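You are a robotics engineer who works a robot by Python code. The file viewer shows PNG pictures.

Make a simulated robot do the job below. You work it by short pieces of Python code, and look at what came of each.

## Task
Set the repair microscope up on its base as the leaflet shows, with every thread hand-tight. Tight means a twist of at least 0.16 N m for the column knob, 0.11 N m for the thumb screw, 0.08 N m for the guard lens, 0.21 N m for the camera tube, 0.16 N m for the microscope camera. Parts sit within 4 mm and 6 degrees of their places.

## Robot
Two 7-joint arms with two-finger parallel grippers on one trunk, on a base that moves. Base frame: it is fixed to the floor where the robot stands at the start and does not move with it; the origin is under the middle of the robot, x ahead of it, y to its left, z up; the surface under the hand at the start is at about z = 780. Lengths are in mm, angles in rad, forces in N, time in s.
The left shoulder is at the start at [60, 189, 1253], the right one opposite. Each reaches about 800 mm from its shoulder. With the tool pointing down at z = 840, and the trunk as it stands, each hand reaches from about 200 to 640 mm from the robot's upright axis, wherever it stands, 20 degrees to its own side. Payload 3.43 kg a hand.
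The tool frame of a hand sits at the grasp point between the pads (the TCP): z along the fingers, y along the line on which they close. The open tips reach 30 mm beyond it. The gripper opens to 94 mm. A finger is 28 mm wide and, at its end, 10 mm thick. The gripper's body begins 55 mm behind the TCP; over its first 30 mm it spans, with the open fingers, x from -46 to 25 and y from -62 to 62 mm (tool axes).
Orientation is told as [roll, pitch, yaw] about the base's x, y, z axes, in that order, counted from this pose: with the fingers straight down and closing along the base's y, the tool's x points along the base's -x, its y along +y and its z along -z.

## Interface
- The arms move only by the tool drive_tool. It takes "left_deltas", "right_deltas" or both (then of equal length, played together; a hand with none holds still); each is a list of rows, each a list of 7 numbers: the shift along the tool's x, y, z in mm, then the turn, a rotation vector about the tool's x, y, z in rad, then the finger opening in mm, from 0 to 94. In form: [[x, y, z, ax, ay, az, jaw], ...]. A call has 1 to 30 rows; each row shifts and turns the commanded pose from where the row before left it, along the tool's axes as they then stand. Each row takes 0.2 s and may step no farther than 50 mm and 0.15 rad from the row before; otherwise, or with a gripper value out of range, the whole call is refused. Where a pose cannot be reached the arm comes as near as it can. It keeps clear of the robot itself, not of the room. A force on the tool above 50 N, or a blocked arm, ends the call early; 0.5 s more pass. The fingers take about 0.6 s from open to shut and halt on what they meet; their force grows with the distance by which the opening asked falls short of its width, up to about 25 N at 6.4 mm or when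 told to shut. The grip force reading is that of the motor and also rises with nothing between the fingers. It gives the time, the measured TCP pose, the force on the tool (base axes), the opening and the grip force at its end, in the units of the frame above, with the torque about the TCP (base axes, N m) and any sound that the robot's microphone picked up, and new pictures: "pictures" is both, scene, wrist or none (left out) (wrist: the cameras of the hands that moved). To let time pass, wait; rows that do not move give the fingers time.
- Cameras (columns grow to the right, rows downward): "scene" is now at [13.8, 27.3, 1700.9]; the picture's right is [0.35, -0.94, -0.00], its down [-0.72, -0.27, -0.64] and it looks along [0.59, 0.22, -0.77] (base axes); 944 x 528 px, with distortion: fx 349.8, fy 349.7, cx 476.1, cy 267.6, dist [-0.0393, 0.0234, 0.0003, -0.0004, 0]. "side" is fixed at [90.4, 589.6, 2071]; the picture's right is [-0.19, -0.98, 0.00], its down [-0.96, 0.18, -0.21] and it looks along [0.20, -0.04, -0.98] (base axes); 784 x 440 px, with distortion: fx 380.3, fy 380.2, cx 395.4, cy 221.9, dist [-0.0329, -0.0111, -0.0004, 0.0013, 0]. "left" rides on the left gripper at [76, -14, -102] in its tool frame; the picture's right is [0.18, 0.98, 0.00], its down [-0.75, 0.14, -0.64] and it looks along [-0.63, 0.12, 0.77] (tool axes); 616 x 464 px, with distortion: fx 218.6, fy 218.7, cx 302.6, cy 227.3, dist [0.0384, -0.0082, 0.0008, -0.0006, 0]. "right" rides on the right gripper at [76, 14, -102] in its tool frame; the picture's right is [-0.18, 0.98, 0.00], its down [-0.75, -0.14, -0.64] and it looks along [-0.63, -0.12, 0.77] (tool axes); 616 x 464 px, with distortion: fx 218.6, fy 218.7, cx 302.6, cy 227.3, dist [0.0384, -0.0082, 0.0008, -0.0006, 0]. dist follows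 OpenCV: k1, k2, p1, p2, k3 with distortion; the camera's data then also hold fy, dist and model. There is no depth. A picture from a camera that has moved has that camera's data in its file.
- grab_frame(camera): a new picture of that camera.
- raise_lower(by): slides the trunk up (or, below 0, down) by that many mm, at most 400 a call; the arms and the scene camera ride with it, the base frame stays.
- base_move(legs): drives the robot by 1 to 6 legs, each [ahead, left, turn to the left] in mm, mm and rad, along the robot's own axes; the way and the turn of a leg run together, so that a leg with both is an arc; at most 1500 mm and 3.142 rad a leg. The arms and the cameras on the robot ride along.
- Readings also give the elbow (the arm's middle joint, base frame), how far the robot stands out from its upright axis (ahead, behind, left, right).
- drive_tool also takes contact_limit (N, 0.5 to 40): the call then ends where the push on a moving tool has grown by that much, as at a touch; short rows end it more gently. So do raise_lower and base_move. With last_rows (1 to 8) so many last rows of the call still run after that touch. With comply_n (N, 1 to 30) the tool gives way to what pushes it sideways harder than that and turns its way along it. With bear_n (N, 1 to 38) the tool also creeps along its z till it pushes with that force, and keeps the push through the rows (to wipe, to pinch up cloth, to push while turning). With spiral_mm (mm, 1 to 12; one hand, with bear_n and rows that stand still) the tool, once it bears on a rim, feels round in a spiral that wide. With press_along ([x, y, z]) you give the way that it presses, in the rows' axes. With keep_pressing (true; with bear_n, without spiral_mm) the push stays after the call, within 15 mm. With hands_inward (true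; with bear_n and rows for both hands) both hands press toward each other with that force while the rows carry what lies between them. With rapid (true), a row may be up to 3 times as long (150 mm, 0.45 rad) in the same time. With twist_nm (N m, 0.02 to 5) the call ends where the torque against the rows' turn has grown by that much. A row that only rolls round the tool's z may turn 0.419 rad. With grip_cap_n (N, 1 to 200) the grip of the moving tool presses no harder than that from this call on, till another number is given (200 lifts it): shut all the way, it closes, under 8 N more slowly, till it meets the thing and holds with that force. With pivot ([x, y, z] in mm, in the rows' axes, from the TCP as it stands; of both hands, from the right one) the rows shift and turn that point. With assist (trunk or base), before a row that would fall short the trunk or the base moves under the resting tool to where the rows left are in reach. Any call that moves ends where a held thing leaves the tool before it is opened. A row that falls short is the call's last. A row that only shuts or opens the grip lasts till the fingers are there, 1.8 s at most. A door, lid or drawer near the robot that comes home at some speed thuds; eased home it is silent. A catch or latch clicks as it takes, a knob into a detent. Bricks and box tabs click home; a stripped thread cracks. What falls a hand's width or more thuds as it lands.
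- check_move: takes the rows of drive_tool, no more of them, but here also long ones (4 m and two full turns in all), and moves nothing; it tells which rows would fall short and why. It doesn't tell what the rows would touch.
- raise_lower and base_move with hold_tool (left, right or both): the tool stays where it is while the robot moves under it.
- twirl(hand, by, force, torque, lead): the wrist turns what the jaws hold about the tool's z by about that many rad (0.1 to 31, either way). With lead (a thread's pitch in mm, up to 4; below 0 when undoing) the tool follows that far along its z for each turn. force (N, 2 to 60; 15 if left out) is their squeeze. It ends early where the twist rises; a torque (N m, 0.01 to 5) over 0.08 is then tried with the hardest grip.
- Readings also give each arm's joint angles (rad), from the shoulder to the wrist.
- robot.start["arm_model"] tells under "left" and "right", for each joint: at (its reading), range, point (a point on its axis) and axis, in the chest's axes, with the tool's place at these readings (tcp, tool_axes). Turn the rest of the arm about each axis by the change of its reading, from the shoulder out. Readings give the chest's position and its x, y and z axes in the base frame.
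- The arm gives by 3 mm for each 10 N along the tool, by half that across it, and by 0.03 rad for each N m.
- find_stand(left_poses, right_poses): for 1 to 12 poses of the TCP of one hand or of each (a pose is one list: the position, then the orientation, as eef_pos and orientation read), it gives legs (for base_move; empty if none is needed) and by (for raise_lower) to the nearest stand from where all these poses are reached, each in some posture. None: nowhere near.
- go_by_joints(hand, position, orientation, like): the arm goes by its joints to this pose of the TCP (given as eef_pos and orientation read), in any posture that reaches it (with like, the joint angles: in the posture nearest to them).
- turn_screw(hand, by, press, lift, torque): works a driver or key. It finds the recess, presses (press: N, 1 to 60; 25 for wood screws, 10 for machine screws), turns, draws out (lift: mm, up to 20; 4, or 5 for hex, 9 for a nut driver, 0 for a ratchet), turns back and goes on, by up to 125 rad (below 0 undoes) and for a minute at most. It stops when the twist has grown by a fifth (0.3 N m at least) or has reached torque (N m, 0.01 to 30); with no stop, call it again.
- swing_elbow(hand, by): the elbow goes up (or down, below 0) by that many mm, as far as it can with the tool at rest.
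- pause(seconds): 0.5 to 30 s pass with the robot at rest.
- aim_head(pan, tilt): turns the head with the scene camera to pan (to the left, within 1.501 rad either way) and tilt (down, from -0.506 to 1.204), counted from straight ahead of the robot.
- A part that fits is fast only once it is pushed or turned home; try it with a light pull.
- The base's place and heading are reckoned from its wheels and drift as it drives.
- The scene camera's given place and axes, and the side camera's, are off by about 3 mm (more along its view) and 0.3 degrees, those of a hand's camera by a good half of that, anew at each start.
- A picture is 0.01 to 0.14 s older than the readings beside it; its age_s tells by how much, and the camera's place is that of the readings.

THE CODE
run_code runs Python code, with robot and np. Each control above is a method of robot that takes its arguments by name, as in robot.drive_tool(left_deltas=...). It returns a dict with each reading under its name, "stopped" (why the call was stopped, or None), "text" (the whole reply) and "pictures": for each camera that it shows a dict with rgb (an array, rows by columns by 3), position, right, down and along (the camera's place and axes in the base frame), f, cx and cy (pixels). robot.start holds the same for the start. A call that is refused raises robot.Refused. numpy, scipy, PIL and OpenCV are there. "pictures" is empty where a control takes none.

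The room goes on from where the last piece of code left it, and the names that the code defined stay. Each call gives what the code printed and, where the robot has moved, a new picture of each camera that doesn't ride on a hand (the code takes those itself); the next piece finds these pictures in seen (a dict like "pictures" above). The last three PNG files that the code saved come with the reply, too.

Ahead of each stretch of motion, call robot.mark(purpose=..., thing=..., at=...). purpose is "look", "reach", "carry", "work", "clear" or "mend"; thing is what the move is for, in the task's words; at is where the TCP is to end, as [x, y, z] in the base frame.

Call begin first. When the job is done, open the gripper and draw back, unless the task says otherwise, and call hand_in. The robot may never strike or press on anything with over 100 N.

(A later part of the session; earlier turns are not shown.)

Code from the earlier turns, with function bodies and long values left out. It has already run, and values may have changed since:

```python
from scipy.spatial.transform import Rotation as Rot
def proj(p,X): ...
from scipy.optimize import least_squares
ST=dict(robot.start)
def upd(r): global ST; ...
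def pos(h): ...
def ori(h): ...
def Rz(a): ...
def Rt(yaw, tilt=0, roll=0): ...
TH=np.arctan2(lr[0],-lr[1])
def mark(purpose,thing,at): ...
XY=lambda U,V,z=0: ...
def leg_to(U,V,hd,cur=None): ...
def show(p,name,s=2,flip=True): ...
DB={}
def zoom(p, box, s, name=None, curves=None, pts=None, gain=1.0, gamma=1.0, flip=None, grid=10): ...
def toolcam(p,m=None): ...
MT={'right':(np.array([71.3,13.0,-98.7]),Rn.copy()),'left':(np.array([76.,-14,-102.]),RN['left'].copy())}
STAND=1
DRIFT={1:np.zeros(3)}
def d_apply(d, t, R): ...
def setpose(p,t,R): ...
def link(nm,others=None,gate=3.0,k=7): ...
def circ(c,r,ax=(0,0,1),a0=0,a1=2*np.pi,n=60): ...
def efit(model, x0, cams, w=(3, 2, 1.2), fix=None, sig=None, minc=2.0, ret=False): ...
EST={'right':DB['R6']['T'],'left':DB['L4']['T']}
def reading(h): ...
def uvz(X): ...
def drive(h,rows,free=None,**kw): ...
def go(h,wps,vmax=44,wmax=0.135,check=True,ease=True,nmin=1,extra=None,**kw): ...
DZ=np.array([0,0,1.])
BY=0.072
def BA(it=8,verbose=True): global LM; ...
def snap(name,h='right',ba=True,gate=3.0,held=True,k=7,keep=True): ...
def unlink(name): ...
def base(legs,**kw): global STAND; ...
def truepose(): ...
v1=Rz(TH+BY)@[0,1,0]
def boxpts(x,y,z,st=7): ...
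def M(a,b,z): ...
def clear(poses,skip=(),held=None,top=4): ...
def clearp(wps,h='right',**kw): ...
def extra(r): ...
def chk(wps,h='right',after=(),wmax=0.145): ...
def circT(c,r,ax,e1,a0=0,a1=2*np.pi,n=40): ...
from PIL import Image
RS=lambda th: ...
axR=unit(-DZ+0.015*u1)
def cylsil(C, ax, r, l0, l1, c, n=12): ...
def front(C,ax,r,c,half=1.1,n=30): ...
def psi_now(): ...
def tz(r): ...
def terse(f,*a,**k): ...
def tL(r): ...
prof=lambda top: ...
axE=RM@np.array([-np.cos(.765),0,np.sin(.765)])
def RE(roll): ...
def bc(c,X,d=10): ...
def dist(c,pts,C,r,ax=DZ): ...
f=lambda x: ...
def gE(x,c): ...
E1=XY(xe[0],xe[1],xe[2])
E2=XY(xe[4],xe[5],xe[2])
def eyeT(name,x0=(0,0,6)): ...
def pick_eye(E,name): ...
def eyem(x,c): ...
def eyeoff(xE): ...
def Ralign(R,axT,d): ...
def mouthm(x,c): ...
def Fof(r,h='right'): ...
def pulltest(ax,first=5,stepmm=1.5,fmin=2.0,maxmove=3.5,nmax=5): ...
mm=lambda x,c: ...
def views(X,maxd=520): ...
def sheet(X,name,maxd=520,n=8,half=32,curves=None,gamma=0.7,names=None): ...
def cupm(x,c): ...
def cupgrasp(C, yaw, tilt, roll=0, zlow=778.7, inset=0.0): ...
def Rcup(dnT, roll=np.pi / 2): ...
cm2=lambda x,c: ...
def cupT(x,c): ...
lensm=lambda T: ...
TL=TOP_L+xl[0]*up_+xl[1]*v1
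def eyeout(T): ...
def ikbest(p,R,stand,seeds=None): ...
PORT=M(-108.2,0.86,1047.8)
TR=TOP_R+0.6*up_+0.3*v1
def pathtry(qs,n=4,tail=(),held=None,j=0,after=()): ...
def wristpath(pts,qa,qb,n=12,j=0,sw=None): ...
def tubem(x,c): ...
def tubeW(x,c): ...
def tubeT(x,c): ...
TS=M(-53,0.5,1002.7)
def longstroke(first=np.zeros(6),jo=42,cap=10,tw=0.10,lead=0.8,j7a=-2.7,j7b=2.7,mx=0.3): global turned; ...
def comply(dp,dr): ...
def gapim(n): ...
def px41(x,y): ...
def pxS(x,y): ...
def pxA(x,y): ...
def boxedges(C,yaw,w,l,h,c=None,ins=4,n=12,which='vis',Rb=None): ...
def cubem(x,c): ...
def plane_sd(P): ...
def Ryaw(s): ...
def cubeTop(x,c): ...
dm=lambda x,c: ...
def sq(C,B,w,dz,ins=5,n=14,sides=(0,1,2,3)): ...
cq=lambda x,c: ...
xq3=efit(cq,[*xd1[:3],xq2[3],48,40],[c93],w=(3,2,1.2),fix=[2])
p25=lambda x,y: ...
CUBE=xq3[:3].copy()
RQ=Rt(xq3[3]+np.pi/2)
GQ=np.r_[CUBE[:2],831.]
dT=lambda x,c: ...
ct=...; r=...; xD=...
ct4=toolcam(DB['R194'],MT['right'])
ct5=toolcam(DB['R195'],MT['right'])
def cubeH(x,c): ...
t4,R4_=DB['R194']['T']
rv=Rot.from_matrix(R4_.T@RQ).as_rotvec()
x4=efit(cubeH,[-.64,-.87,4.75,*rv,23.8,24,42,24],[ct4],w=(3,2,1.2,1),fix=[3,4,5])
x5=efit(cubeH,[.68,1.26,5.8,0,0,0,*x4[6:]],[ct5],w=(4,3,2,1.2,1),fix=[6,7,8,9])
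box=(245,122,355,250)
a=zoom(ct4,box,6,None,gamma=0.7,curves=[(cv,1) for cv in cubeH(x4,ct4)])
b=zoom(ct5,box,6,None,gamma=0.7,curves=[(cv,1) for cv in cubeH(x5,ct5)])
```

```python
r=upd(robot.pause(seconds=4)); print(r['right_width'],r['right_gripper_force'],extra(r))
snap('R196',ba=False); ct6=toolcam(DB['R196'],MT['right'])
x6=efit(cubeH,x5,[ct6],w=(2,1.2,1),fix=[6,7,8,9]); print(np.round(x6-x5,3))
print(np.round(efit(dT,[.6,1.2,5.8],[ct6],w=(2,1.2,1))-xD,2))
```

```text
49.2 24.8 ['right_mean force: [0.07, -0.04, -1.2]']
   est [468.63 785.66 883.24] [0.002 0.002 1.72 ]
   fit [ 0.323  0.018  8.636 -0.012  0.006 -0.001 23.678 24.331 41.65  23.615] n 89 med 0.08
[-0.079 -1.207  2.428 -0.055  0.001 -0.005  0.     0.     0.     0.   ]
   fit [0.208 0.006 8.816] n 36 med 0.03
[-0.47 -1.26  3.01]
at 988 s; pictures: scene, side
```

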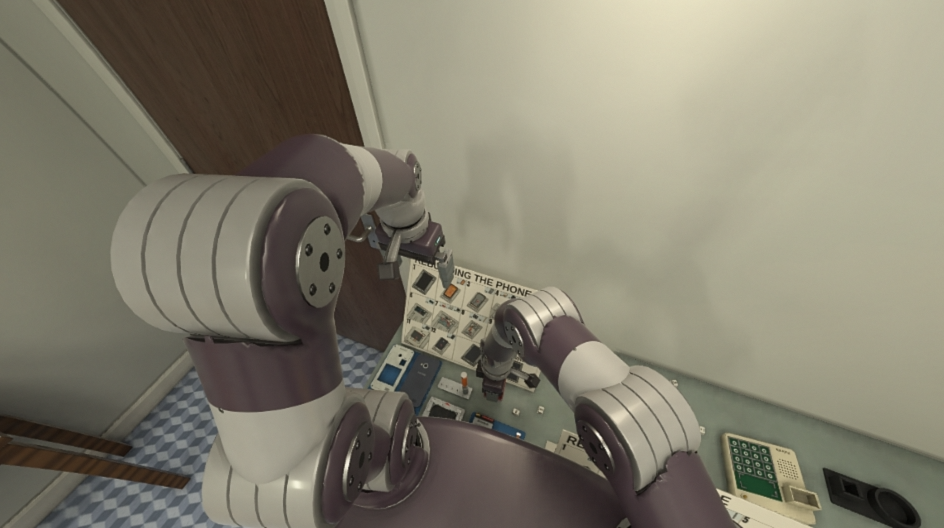

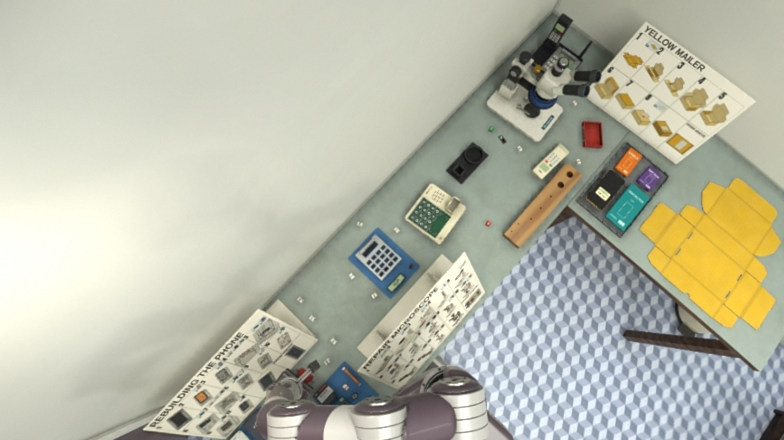

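```python
r=upd(robot.pause(seconds=4)); print(r['right_width'],r['right_gripper_force'],extra(r))
snap('R197',ba=False); ct7=toolcam(DB['R197'],MT['right'])
x7=efit(cubeH,x6,[ct7],w=(2,1.2,1),fix=[6,7,8,9]); print(np.round(x7-x6,3))
print(np.round(efit(dT,[.2,0,8.8],[ct7],w=(2,1.2,1)),2))
zoom(ct7,(235,112,365,255),6,'a.png',gamma=0.6)
```

```text
49.2 24.7 ['right_mean force: [0.0, 0.13, -1.37]']
   est [468.63 785.66 883.24] [0.002 0.002 1.72 ]
   fit [ 0.325  0.023  8.641 -0.012  0.006 -0.001 23.678 24.331 41.65  23.615] n 89 med 0.07
[ 0.002  0.005  0.005 -0.    -0.    -0.001  0.     0.     0.     0.   ]
   fit [0.243 0.016 8.767] n 36 med 0.03
[0.24 0.02 8.77]
at 992 s; pictures: scene, side, a.png
```

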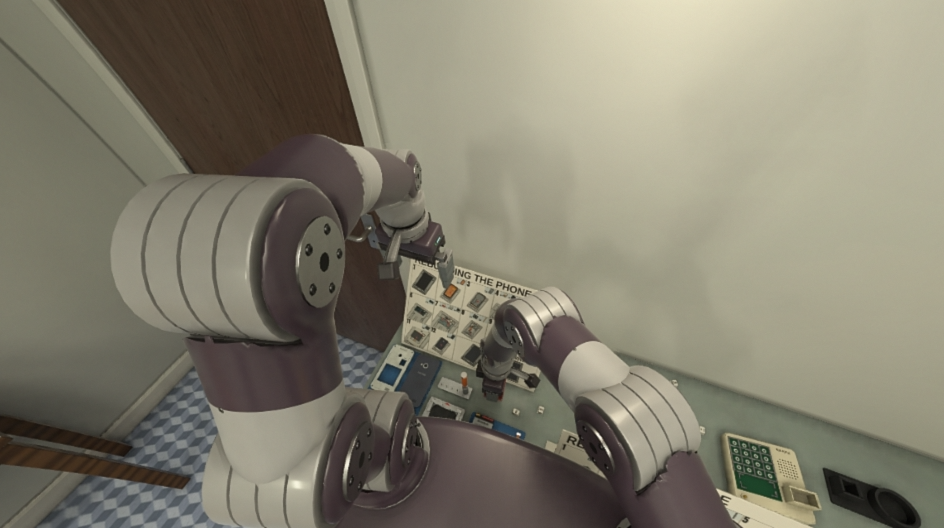

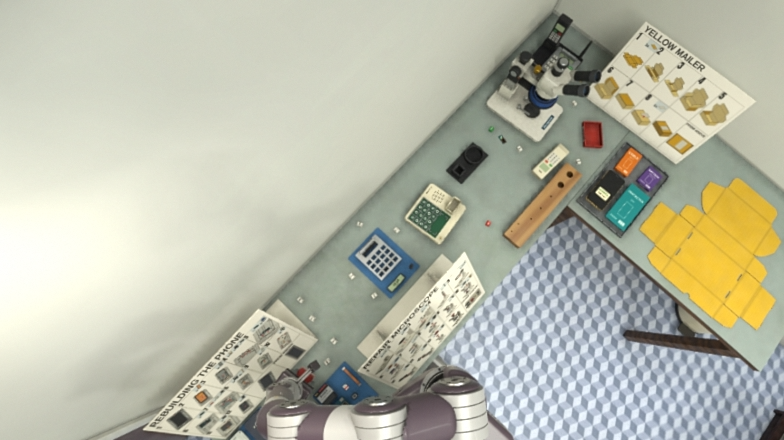

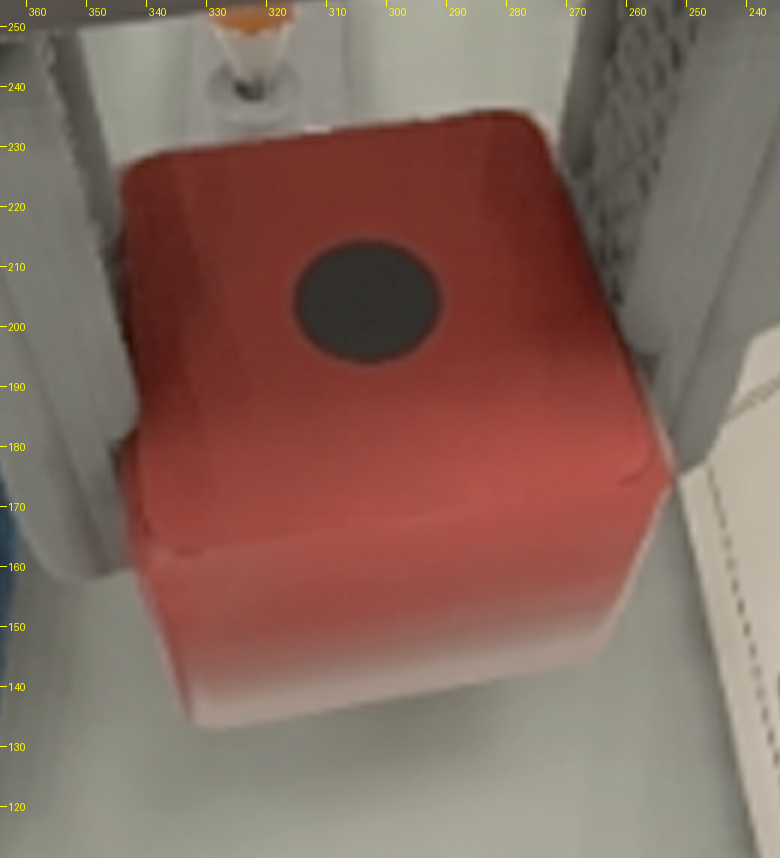

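```python
BQ=Rot.from_rotvec(x7[3:6]).as_matrix(); axQ=BQ[:,2]; offQ=x7[:3]+48.2*axQ; print(offQ,axQ)
heldQ=boxpts((-25,25),(-25,25),(8,57),5)
TT=PORT-40.7*axR
RQ2=Rt(TH+BY+np.pi/2)
t,R=EST['right']
wp=[(t+XY(0,-20,70),R,0),(XY(470,690,1150),RQ2,0)]
cl=clearp(wp,held=heldQ); ok=chk(wp)
clear([(XY(470+0.04*s,690-s,1150),RQ2,50) for s in np.linspace(0,610,20)],held=heldQ)
if ok and cl>12:
    mark('carry','microscope camera',TT+[0,0,57])
    r=go('right',wp,vmax=34); print(r['stopped'],extra(r))
    if not r['stopped']:
        r=base([leg_to(160,68,TH+0.012,cur=truepose())]); print(extra(r))
        c=snap('R198',gate=12,k=9); link('R198',gate=3,k=9); BA(); EST['right']=DB['R198']['T']
        print(uvz(EST['right'][0]),uvz(np.r_[truepose()[:2],0])); show(DB['R198'],'a.png',2.5)
        x8=efit(cubeH,x7,[toolcam(DB['R198'],MT['right'])],w=(2,1.2,1),fix=[6,7,8,9]); print(np.round(x8-x7,3))
```

```text
[ 0.614  0.608 56.836] [0.006 0.012 1.   ]
   clear: [(('camera', 'leaflet'), 34.5, 2), (('held', 'sdriver'), 47.4, 0), (('held', 'leaflet'), 51.8, 6), (('fingers', 'sdriver'), 58.3, 0)]
  rows 8 k 1 every row is in reach
   clear: [(('held', 'leaflet'), 43.6, 3), (('fingers', 'leaflet'), 66.5, 2), (('housing', 'leaflet'), 155.0, 2), (('held', 'phoneleaf'), 176.2, 5)]
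right t 994.4 uvz [ 470.9  688.4 1150.2] ori [-0.006 -0.002  1.647] F [-0.6 -0.1 -1.5] T [0.01 0.01 0.01] w 49.2 g 25.1 q [-0.62  0.22  0.49  1.89 -0.    0.54 -1.  ] chest 1317.0 
   >> stops so far: 3, the hardest at 74 N
   read-pred [ 0.9 -1.6  0.2] [ 2. -6.  4.]
None []
[62.1, 145.6, 0.614] None
right t 997.9 uvz [ 483.9   74.3 1151.1] ori [-0.006  0.     1.623] F [-0.7  0.5 -1.6] T [-0.01 -0.   -0.02] w 49.2 g 24.8 q [-0.62  0.22  0.49  1.89 -0.    0.54 -1.  ] chest 1316.1 
   >> stops so far: 3, the hardest at 74 N
[]
R198 {'R191': 90, 'R4': 12, 'R173': 42, 'L3': 27, 'R5': 23, 'L4': 28, 'R32': 32, 'R40': 12, 'R89': 21}
BA 65 pics 3653 pts med px 0.17 mount [ 71.96   12.996 -98.984] [ 0.437 -2.274 -2.436] drift {9: array([26.831, 21.06 , 48.398])}
   R198 inl 89 true-read [ 0.  -0.   0.2 -0.3  0.3 -0. ]
   est [ 486.72   78.36 1150.8 ] [-0.005 -0.001  1.651]
R198 {'R191': 99, 'R4': 14, 'R173': 52, 'L3': 37, 'R5': 27, 'L4': 35, 'R32': 38, 'R40': 13, 'R89': 24}
BA 65 pics 3659 pts med px 0.17 mount [ 71.952  13.001 -98.972] [ 0.498 -2.3   -2.464] drift {9: array([27.329, 21.542, 50.254])}
   R192 inl 26 true-read [-0.  -0.2 -0.1 -0.3  0.4  0.1]
   R193 inl 20 true-read [ 0.   0.2 -0.1  0.1 -0.  -0.2]
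   R198 inl 111 true-read [ 0.  -0.   0.3  0.2  0.5 -0. ]
[ 486.71    78.263 1150.956] [152.847  59.704   0.   ]
   fit [ 0.245  0.015  8.699 -0.014  0.006 -0.006 23.678 24.331 41.65  23.615] n 92 med 0.11
[-0.08  -0.008  0.058 -0.002 -0.    -0.004  0.     0.     0.     0.   ]
at 998 s; pictures: scene, side, a.png
```

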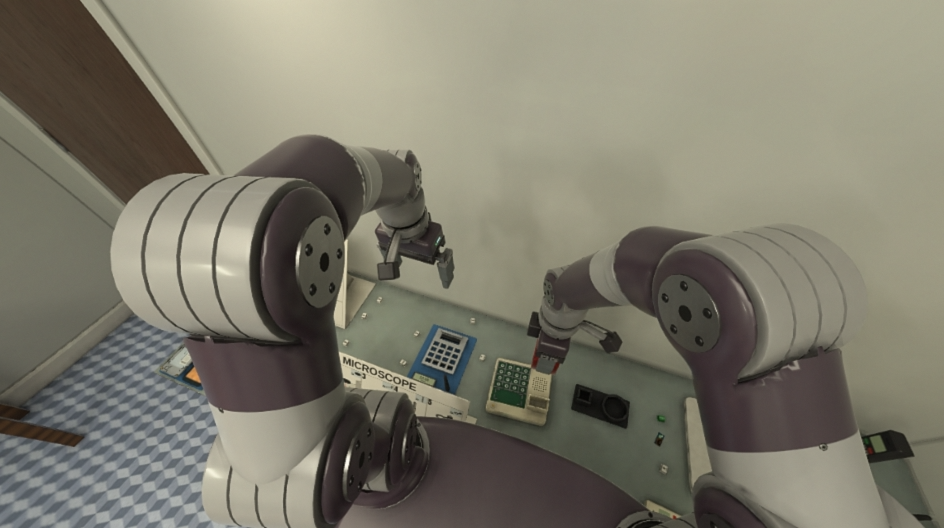

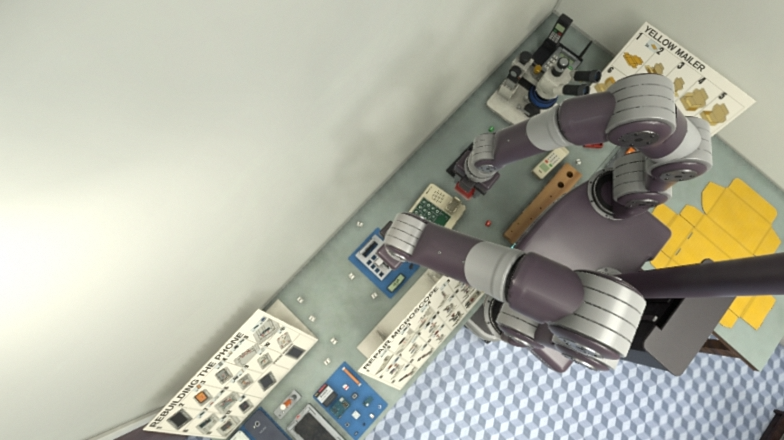

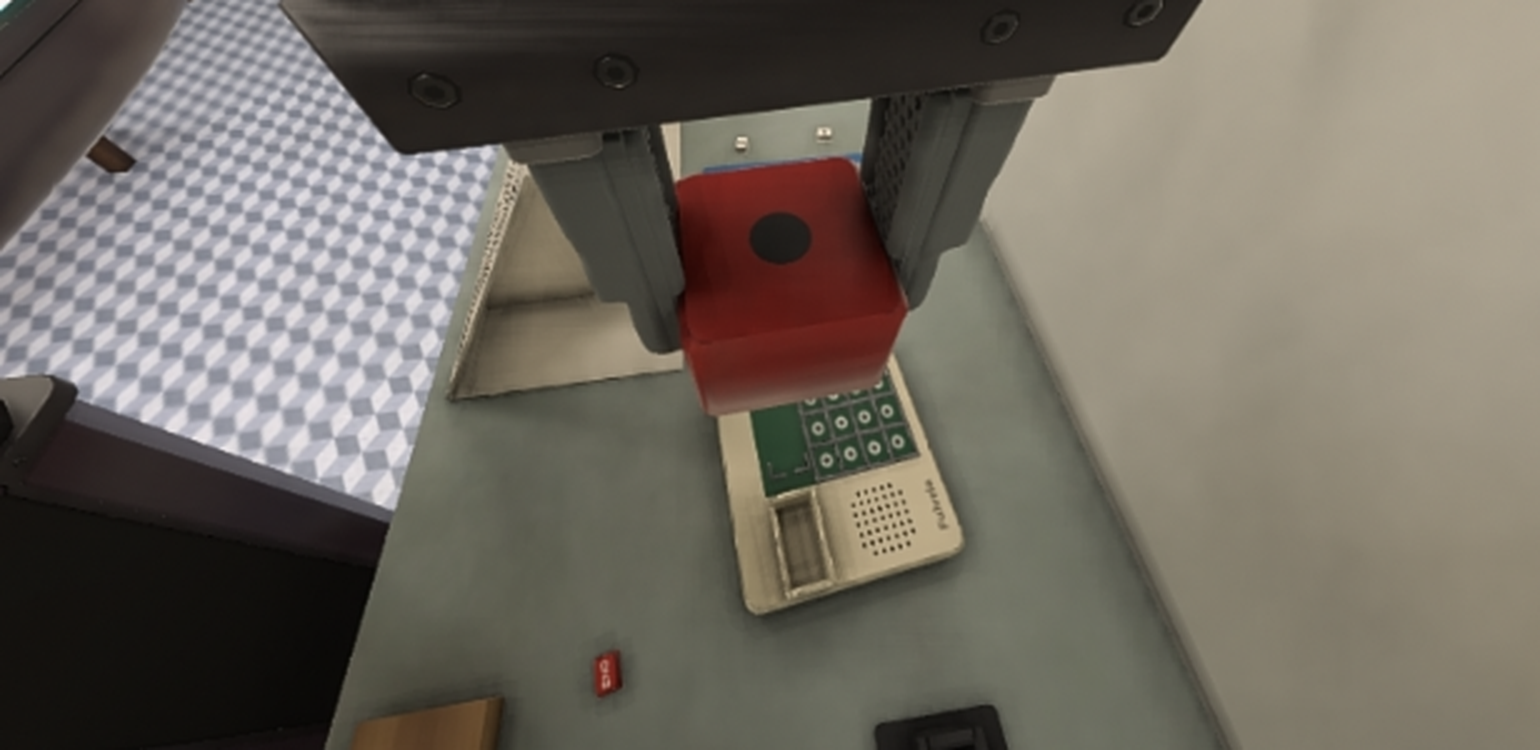

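```python
xs=efit(lambda x,c:[circT(np.array(x[:3]),12.42,np.array([0,0,1.]),np.array([1.,0,0]),n=50)],[0,0,-.3],[toolcam(DB['R189'],MT['right'])],w=(3,2,1.2)); print('stub top z',DB['R189']['T'][0][2]-xs[2])
TT=PORT-39.4*axR
offQ=(x7[:3]+x8[:3])/2+48.2*axQ
RQi=Ralign(RS(np.pi/2),axQ,axR)
Ph=TT-16*axR-RQi@offQ
S1=Ph+v1*42+[0,0,3]
wp=[(XY(520,-220,1168),RQi,0),(S1,RQi,0)]
cl=clearp(wp,held=heldQ); ok=chk(wp,after=[(Ph,RQi),(Ph+20*axR,RQi),(Ph+20*axR,RQi@Rz(2.6)),(Ph+20*axR,RQi@Rz(5.2))])
if ok and cl>10:
    mark('carry','microscope camera',Ph+16*axR)
    r=go('right',wp,vmax=40); print(r['stopped'],extra(r))
    c=snap('R199',gate=5,k=9,keep=False); show(DB['R199'],'b.png',2.5)
    sm=lambda x,c:[circ(TT+XY(*x[:3]),12.42,-axR,n=50)]
    xa=efit(sm,[0,0,0],[c],w=(4,2.5,1.5,1),fix=[2]); xb=efit(sm,xa,[c],w=(1.5,1))
    uv=proj(c,TT); zoom(c,(uv[0]-40,uv[1]-55,uv[0]+40,uv[1]+35),9,'a.png',gamma=0.6,curves=sm(xa,c))
```

```text
fit [ 0.03   0.21  -0.753] n 49 med 0.12
stub top z 1087.879490688512
   clear: [(('held', 'tubeOn'), 17.1, 11), (('fingers', 'tubeOn'), 42.3, 11), (('held', 'tubeL'), 54.3, 11), (('held', 'eyeL'), 55.3, 11)]
  rows 11 k 1 every row is in reach
right t 1001.7 uvz [ 530.6 -374.  1161.3] ori [-0.025 -0.008  1.647] F [ 0.6 -0.1 -1.8] T [-0.   -0.02  0.03] w 49.2 g 24.4 q [ 0.71  0.37  0.41  1.66  0.04  0.68 -2.36] chest 1316.6 
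   >> stops so far: 3, the hardest at 74 N
   read-pred [ 1.7 -1.6 -1.8] [2. 2. 4.]
None []
R199 {'R117': 0, 'R132': 1, 'R116': 0, 'R112': 0, 'R107': 0, 'R48': 0, 'R190': 4, 'R113': 0, 'R121': 0}
BA 66 pics 3663 pts med px 0.17 mount [ 71.947  12.985 -98.972] [ 0.417 -2.27  -2.5  ] drift {9: array([27.106, 21.293, 49.325])}
   R199 inl 4 true-read [ 0.  -0.   0.1 -0.6  0.1  0.4]
   est [ 530.11 -373.39 1160.71] [-0.023 -0.007  1.644]
   fit [ 1.295 -0.472  0.   ] n 14 med 0.15
   fit [ 1.308 -0.484  0.065] n 13 med 0.10
at 1002 s; pictures: scene, side, b.png, a.png
```

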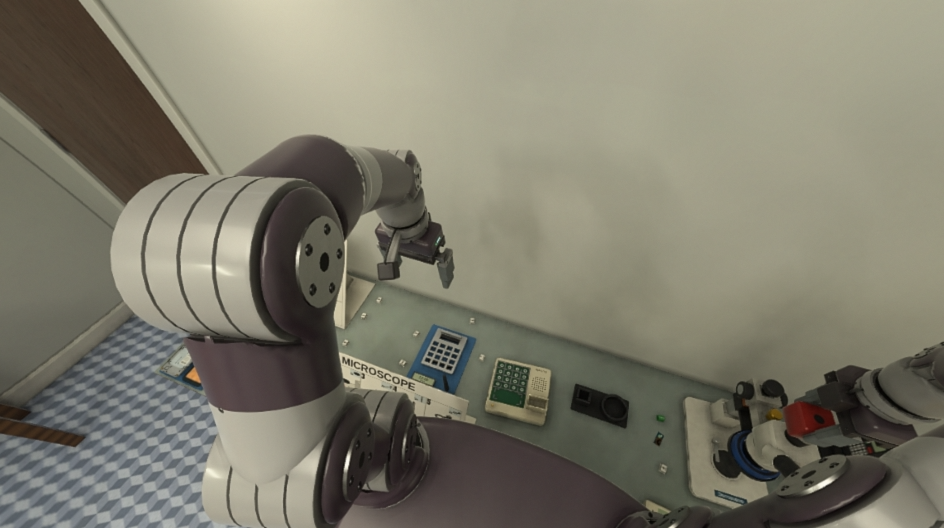

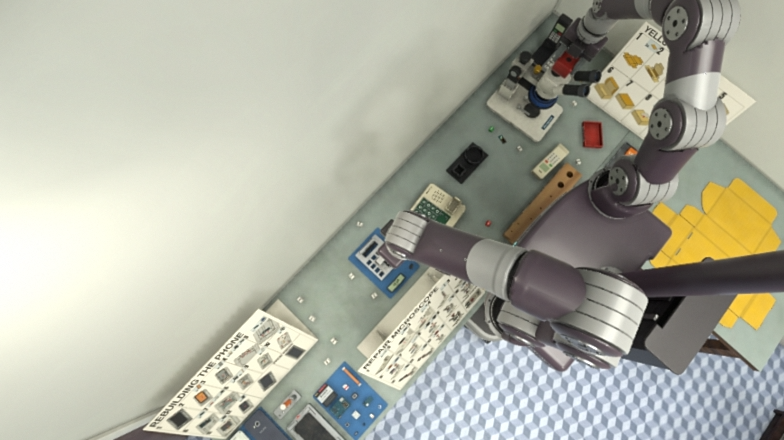

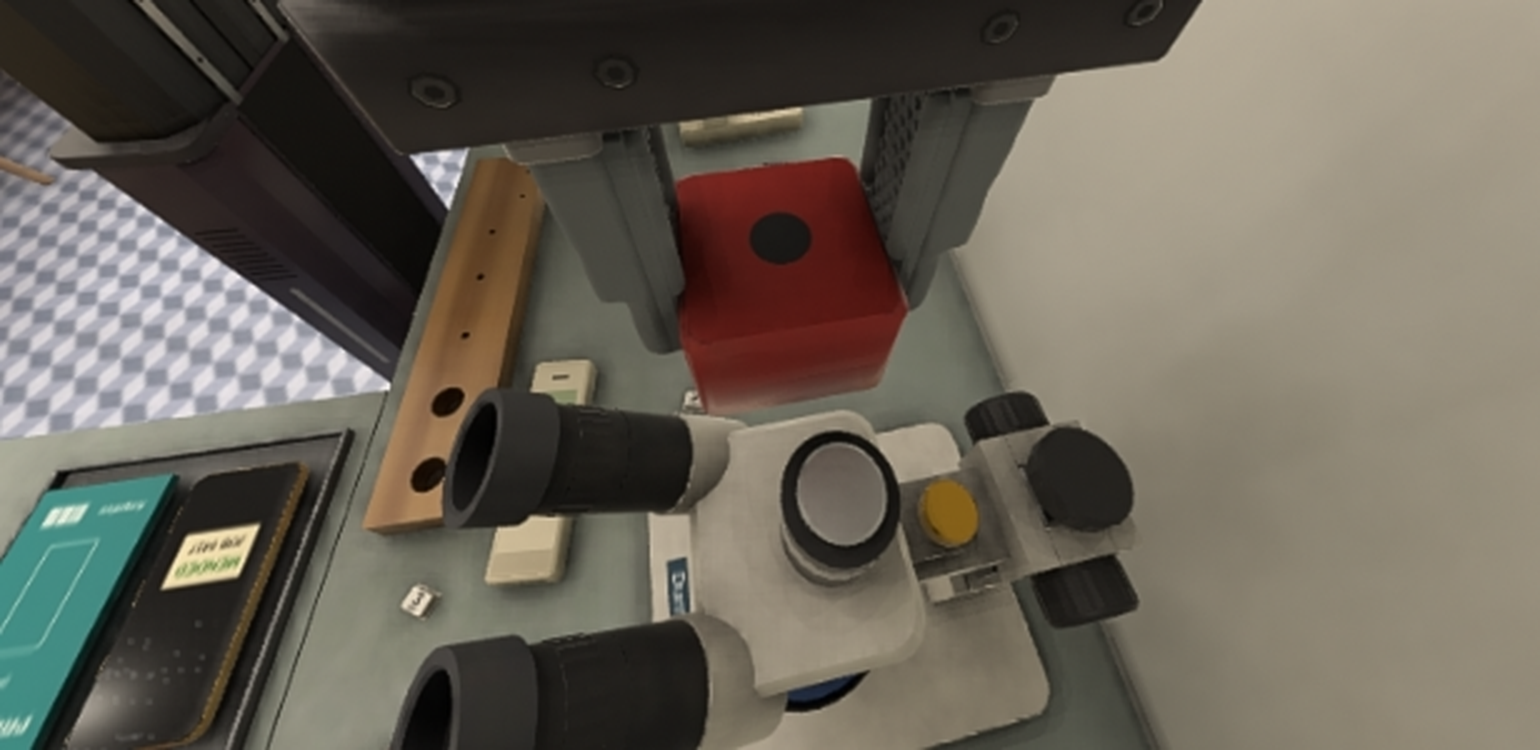

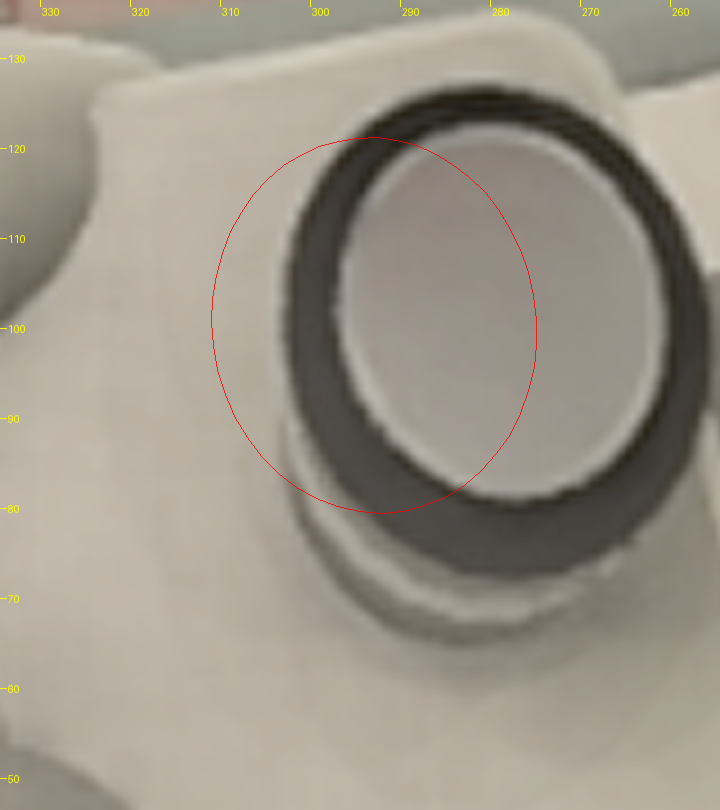

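```python
c=DB['R199']['c']
cur=[circ(np.r_[E1[:2],804.6],12),circ(np.r_[E2[:2],804.6],12),circ(TS,10.6),circT(TL+10.5*axE,18.5,axE,DZ),circT(TR+10.5*axE,18.5,axE,DZ),circ(TT,12.42),circ(M(0,0,1018),18),np.linspace(XY(758,-500,777),XY(758,100,777),30)]
zoom(c,(130,0,490,260),4,'a.png',curves=cur,gamma=0.7,grid=50)
print(DRIFT[8],DRIFT[9],ST['robot x, y, heading'],ST['chest axes'],ST['chest position'])
xa=efit(sm,[11,0.5,0],[c],w=(3,2,1.2,1),fix=[2]); xb=efit(sm,xa,[c],w=(1.5,1))
xt_=efit(lambda x,c:[circ(TS+XY(x[0],x[1],x[2]),10.63,n=40)],[10,0,0],[c],w=(4,3,2,1.2,1),fix=[2])
for E in (E1,E2): efit(lambda x,c:[circ(np.r_[E[:2],804.6]+XY(x[0],x[1],0),x[2],n=40)],[8,0,12],[c],w=(4,3,2,1.2,1))
```

```text
[18.874  8.188  0.02 ] [27.106 21.293  0.049] [62.1, 145.7, 0.614] [[0.8168, 0.577, -0.0009], [-0.577, 0.8168, 0.0006], [0.0011, 0.0001, 1.0]] [62.0, 146.9, 1316.6]
   fit [11.116 -0.498  0.   ] n 50 med 0.07
   fit [11.042 -0.582  0.483] n 50 med 0.08
   fit [10.008  0.767  0.   ] n 30 med 0.14
   fit [ 8.337 -6.048 11.456] n 40 med 0.06
   fit [ 9.243 -6.533 11.402] n 40 med 0.06
at 1002 s; pictures: a.png
```

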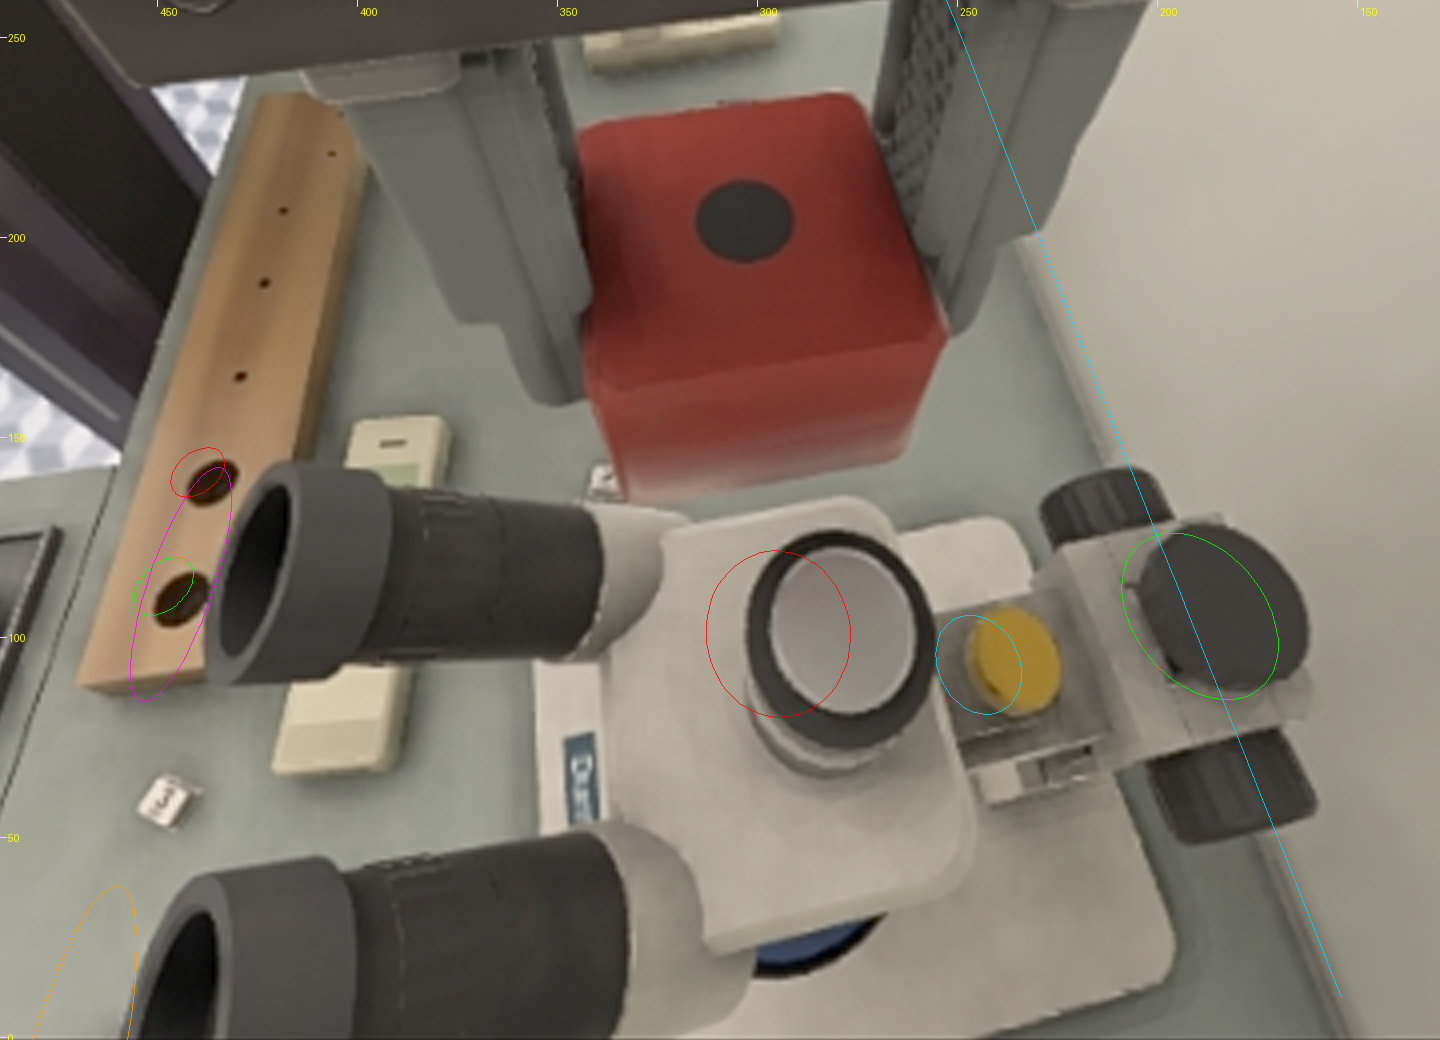

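```python
def warp(P,x): return (np.array(P)-TT)@Rz(x[3]).T+TT+XY(*x[:3])
feat=lambda:[circ(TT,12.42,-axR,n=50),circ(np.r_[E1[:2],804.6],11.45,n=30),circ(np.r_[E2[:2],804.6],11.45,n=30),circ(TS,10.63,n=24)]
xw=efit(lambda x,c:[warp(f,x) for f in feat()],[11.1,-.5,0,0.022],[c],w=(3,2,1.2,1))
xw=efit(lambda x,c:[warp(f,x) for f in feat()],[11.1,-.5,0,0.022],[c],w=(3,2,1.2,1),fix=[2])
def unwarp(T,x): return (Rz(-x[3])@(T[0]-TT-XY(*x[:3]))+TT, Rz(-x[3])@T[1])
Tn=unwarp(DB['R199']['T'],xw); Rd=unwarp(reading('right'),xw)
so=least_squares(lambda d:np.r_[(d_apply(d,pos('right'),ori('right'))[0]-Rd[0])[:2],500*Rot.from_matrix(d_apply(d,pos('right'),ori('right'))[1]@Rd[1].T).as_rotvec()[2]],DRIFT[STAND])
print(so.x,so.fun); DRIFT[STAND]=so.x.copy(); EST['right']=Tn; setpose(DB['R199'],*Tn); unlink('R198')
print(uvz(Tn[0]),uvz(np.r_[truepose()[:2],0]),truepose()[2]-TH)
c=DB['R199']['c']
xa=efit(sm,[0,0,0],[c],w=(2,1.2,1),fix=[2])
ref=lambda x,c:[circ(TS+XY(*x[:3]),x[3],n=30)]
cupsm=lambda x,c:[front(TR+10.5*axE+XY(*x[:3]),axE,18.5,c,1.2,30),front(TL+10.5*axE+XY(*x[:3]),axE,18.5,c,1.2,30)]
zoom(c,(130,0,490,260),4,'a.png',curves=feat()+[circT(TL+10.5*axE,18.5,axE,DZ),circT(TR+10.5*axE,18.5,axE,DZ),circ(M(0,0,1018),18)],gamma=0.7,grid=50)
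```

```text
   fit [11.197 -0.432 -0.389  0.022] n 128 med 0.13
   fit [11.162 -0.502  0.     0.022] n 127 med 0.12
[20.393 15.817  0.028] [ 0. -0. -0.]
[ 519.859 -372.585 1160.715] [152.161  69.015   0.   ] 0.0032929482395176457
   fit [-0.036  0.007  0.   ] n 50 med 0.08
at 1002 s; pictures: a.png
```

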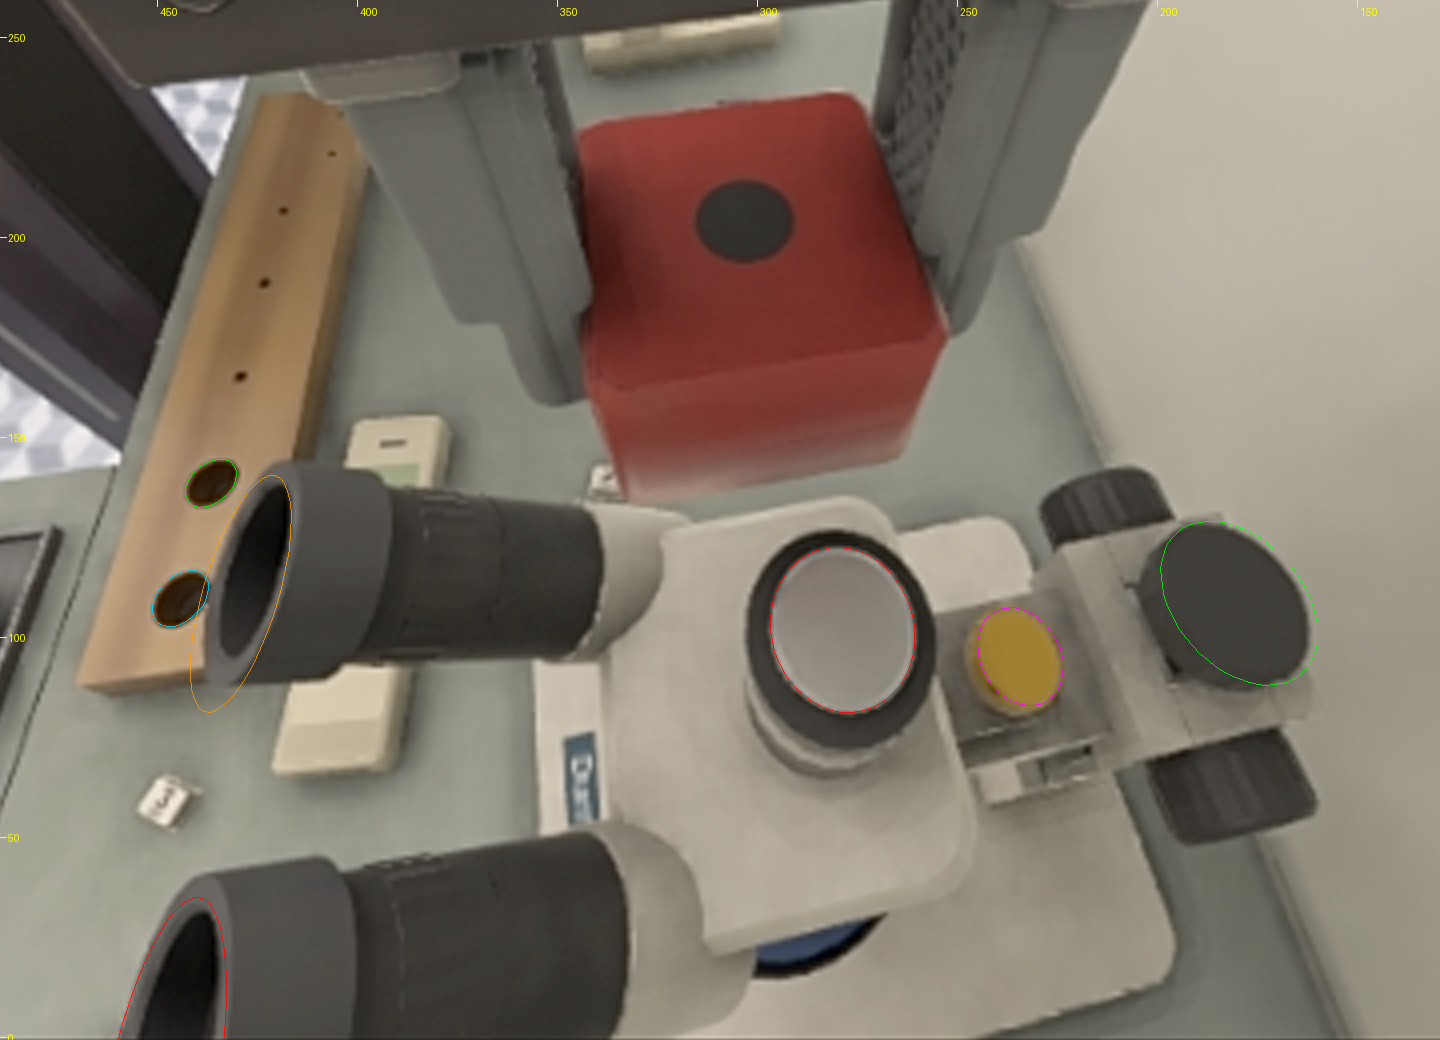

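```python
c99=DB['R199']['c']
KB=M(0,0,1018)
xth=efit(lambda x,c:[circ(TS+XY(x[0],x[1],0),x[2],n=30)],[0,0,10.6],[c99],w=(2,1.2,1))
xkb=efit(lambda x,c:[circ(KB+XY(x[0],x[1],0),x[2],a0=-1.9,a1=1.9,n=40)],[-1,0,18],[c99],w=(2.5,1.5,1))
RQi=Ralign(RS(np.pi/2),axQ,axR)
Ph=TT-8*axR-RQi@offQ
mark('carry','microscope camera',Ph+9*axR)
r=go('right',[(Ph+XY(-2,8,6),RQi,0),(Ph,RQi,0)],vmax=14); print(r['stopped'],extra(r))
c=snap('R200',ba=False); show(DB['R200'],'b.png',2.5)
refm=lambda x,c:[circ(TS+XY(xth[0]+x[0],xth[1]+x[1],x[2]),xth[2],n=30),circ(KB+XY(xkb[0]+x[0],xkb[1]+x[1],x[2]),xkb[2],a0=-1.9,a1=1.9,n=40)]
xr_=efit(refm,[0,0,0],[c],w=(3,2,1.2,1),fix=[2])
efit(lambda x,c:refm(x,c)[:1],[0,0,0],[c],w=(3,2,1.2,1),fix=[2]); efit(lambda x,c:refm(x,c)[1:],[0,0,0],[c],w=(3,2,1.2,1),fix=[2])
bandm=lambda x,c:[front(TT+XY(*x[:3])+axR*17.3,-axR,16.8,c,0.9),front(TT+XY(*x[:3])+axR*31,-axR,16.8,c,1.0)]+cylsil(TT+XY(*x[:3]),axR,16.5,33,50,c)
uv=proj(c,TT+30*axR); zoom(c,(uv[0]-110,uv[1]-45,uv[0]+40,uv[1]+25),9,'a.png',gamma=0.6,curves=bandm(xr_,c)+refm(xr_,c))
```

```text
fit [-0.501  0.309 10.209] n 25 med 0.19
   fit [-1.764  0.241 17.783] n 38 med 0.08
right t 1003.3 uvz [ 530.8 -414.2 1152.2] ori [-0.028 -0.008  1.638] F [-0.1 -0.  -1.9] T [-0.    0.01 -0.01] w 49.2 g 25.3 q [ 0.77  0.5   0.37  1.51  0.04  0.74 -2.44] chest 1316.6 
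   >> stops so far: 3, the hardest at 74 N
   read-pred [-1.2  0.1  0.1] [ 2. -1. -5.]
None []
   est [ 531.75 -414.24 1152.09] [-0.027 -0.006  1.642]
   fit [0.127 0.356 0.   ] n 60 med 0.10
   fit [-0.088  0.704  0.   ] n 26 med 0.14
   fit [0.176 0.266 0.   ] n 37 med 0.09
at 1003 s; pictures: scene, side, b.png, a.png
```

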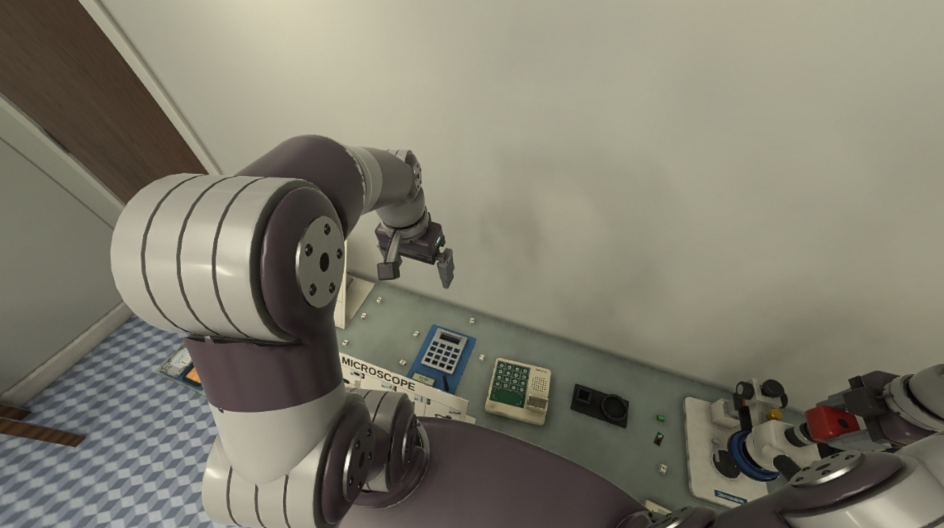

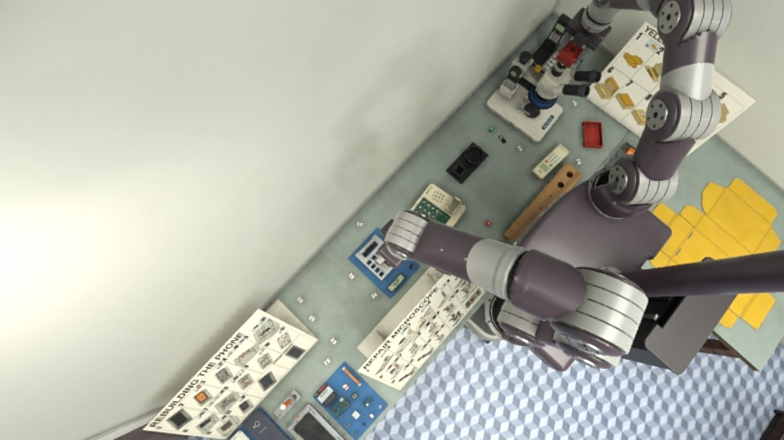

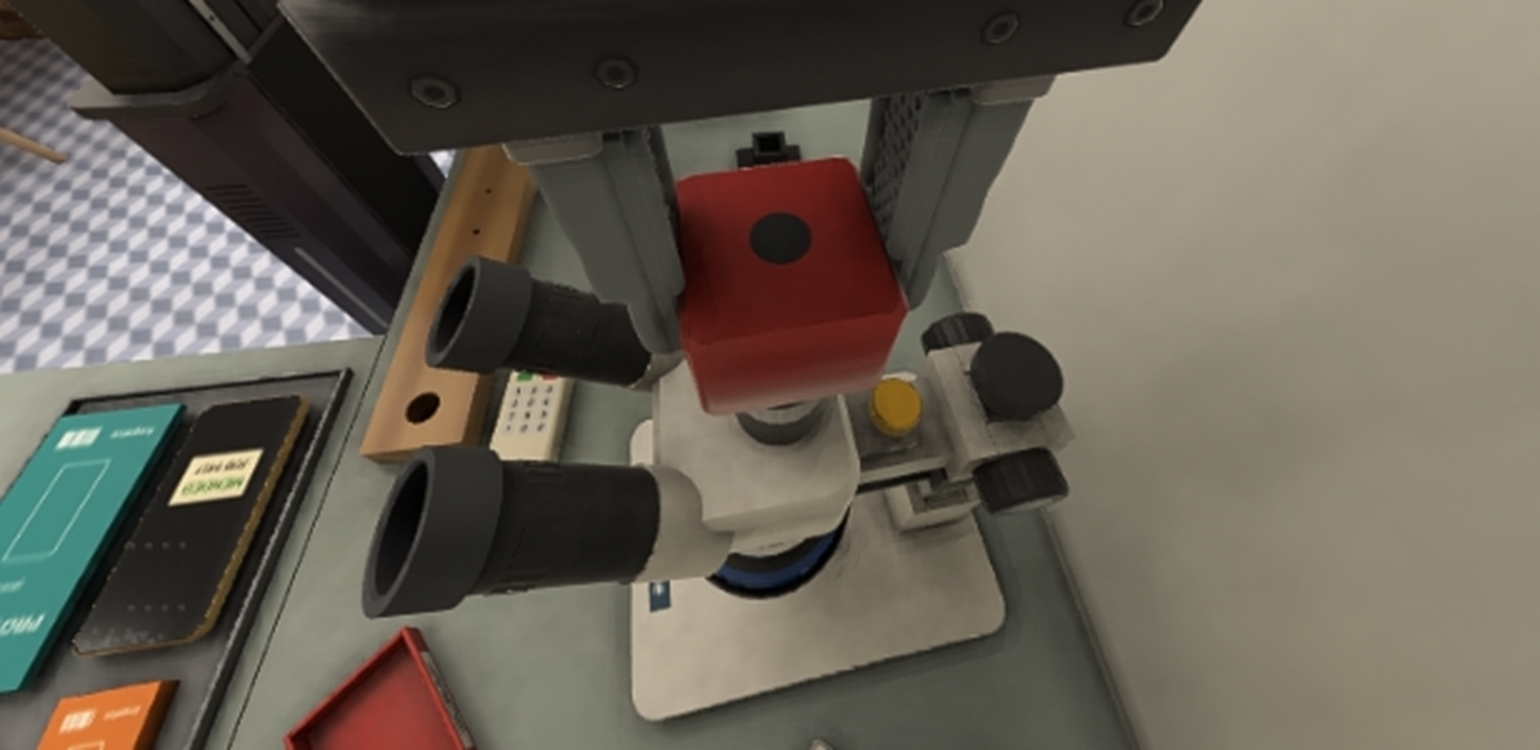

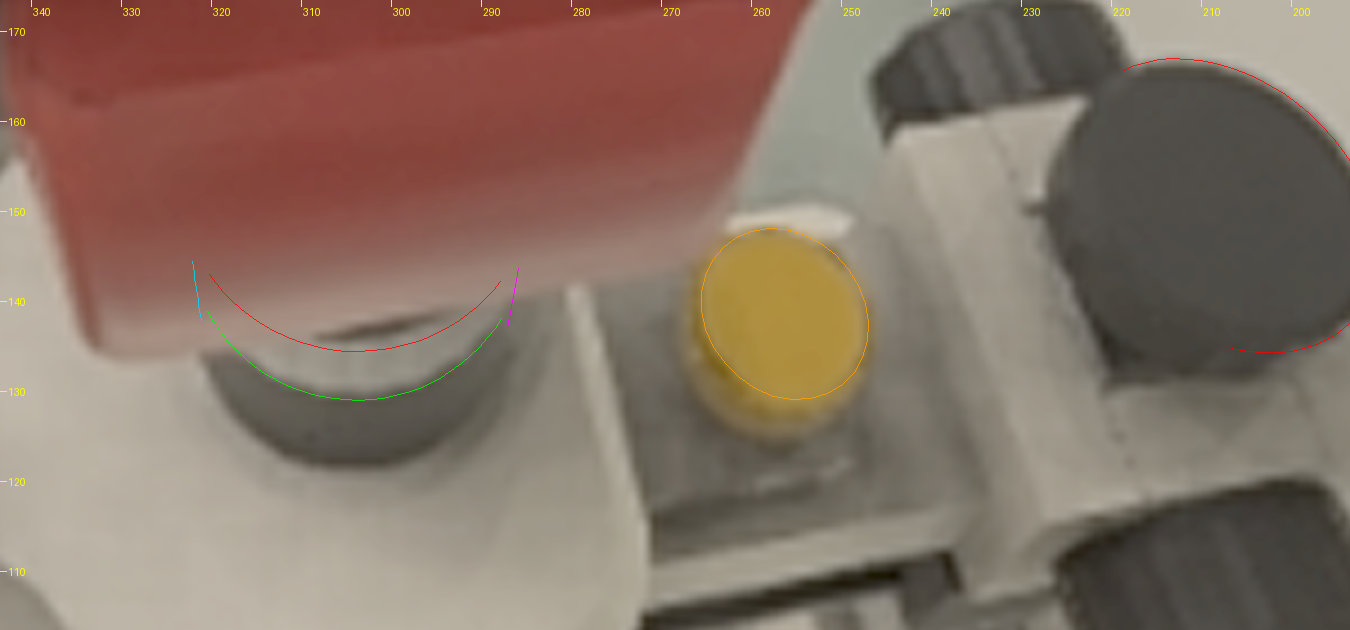

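```python
def bandT(name,x0):
    ct=toolcam(DB[name],MT['right']); s=efit(lambda x,c:[circT(np.array(x[:3]),12.42,np.array([0,0,1.]),np.array([1.,0,0]),n=50)],x0,[ct],w=(3,2,1.2))
    ez=np.array([0,0,1.])
    return efit(lambda x,c:[front(s+ez*x[0],ez,16.8,c,0.9),front(s+ez*x[1],ez,16.5,c,0.9)],[30,52],[ct],w=(3,2,1.2))
b1=bandT('R189',[0,.2,-.75]); b2=bandT('R190',[0,0,45.5])
bb=(b1+b2)/2
band2=lambda x,c:[front(TT+XY(*x[:3])+axR*bb[0],-axR,16.8,c,0.9),front(TT+XY(*x[:3])+axR*bb[1],-axR,16.5,c,1.2)]
xb2=efit(band2,[0,.5,0],[c],w=(2,1.2,1),fix=[2]); xb99=efit(band2,[0,0,0],[c99],w=(2,1.2,1),fix=[2])
t,R=EST['right']; print(uvz(t+R@offQ-TT),uvz(R@axQ))
```

```text
fit [ 0.036  0.205 -0.76 ] n 49 med 0.11
   fit [28.434 54.937] n 60 med 0.10
   fit [-1.047 -0.015 44.91 ] n 50 med 0.09
   fit [28.808 55.899] n 60 med 0.11
   fit [-0.309  0.313  0.   ] n 56 med 0.15
   fit [-0.167 -0.4    0.   ] n 54 med 0.13
[-0.417  0.043  8.035] [ 0.015  0.002 -1.   ]
at 1003 s; pictures: none, as the robot has not moved
```

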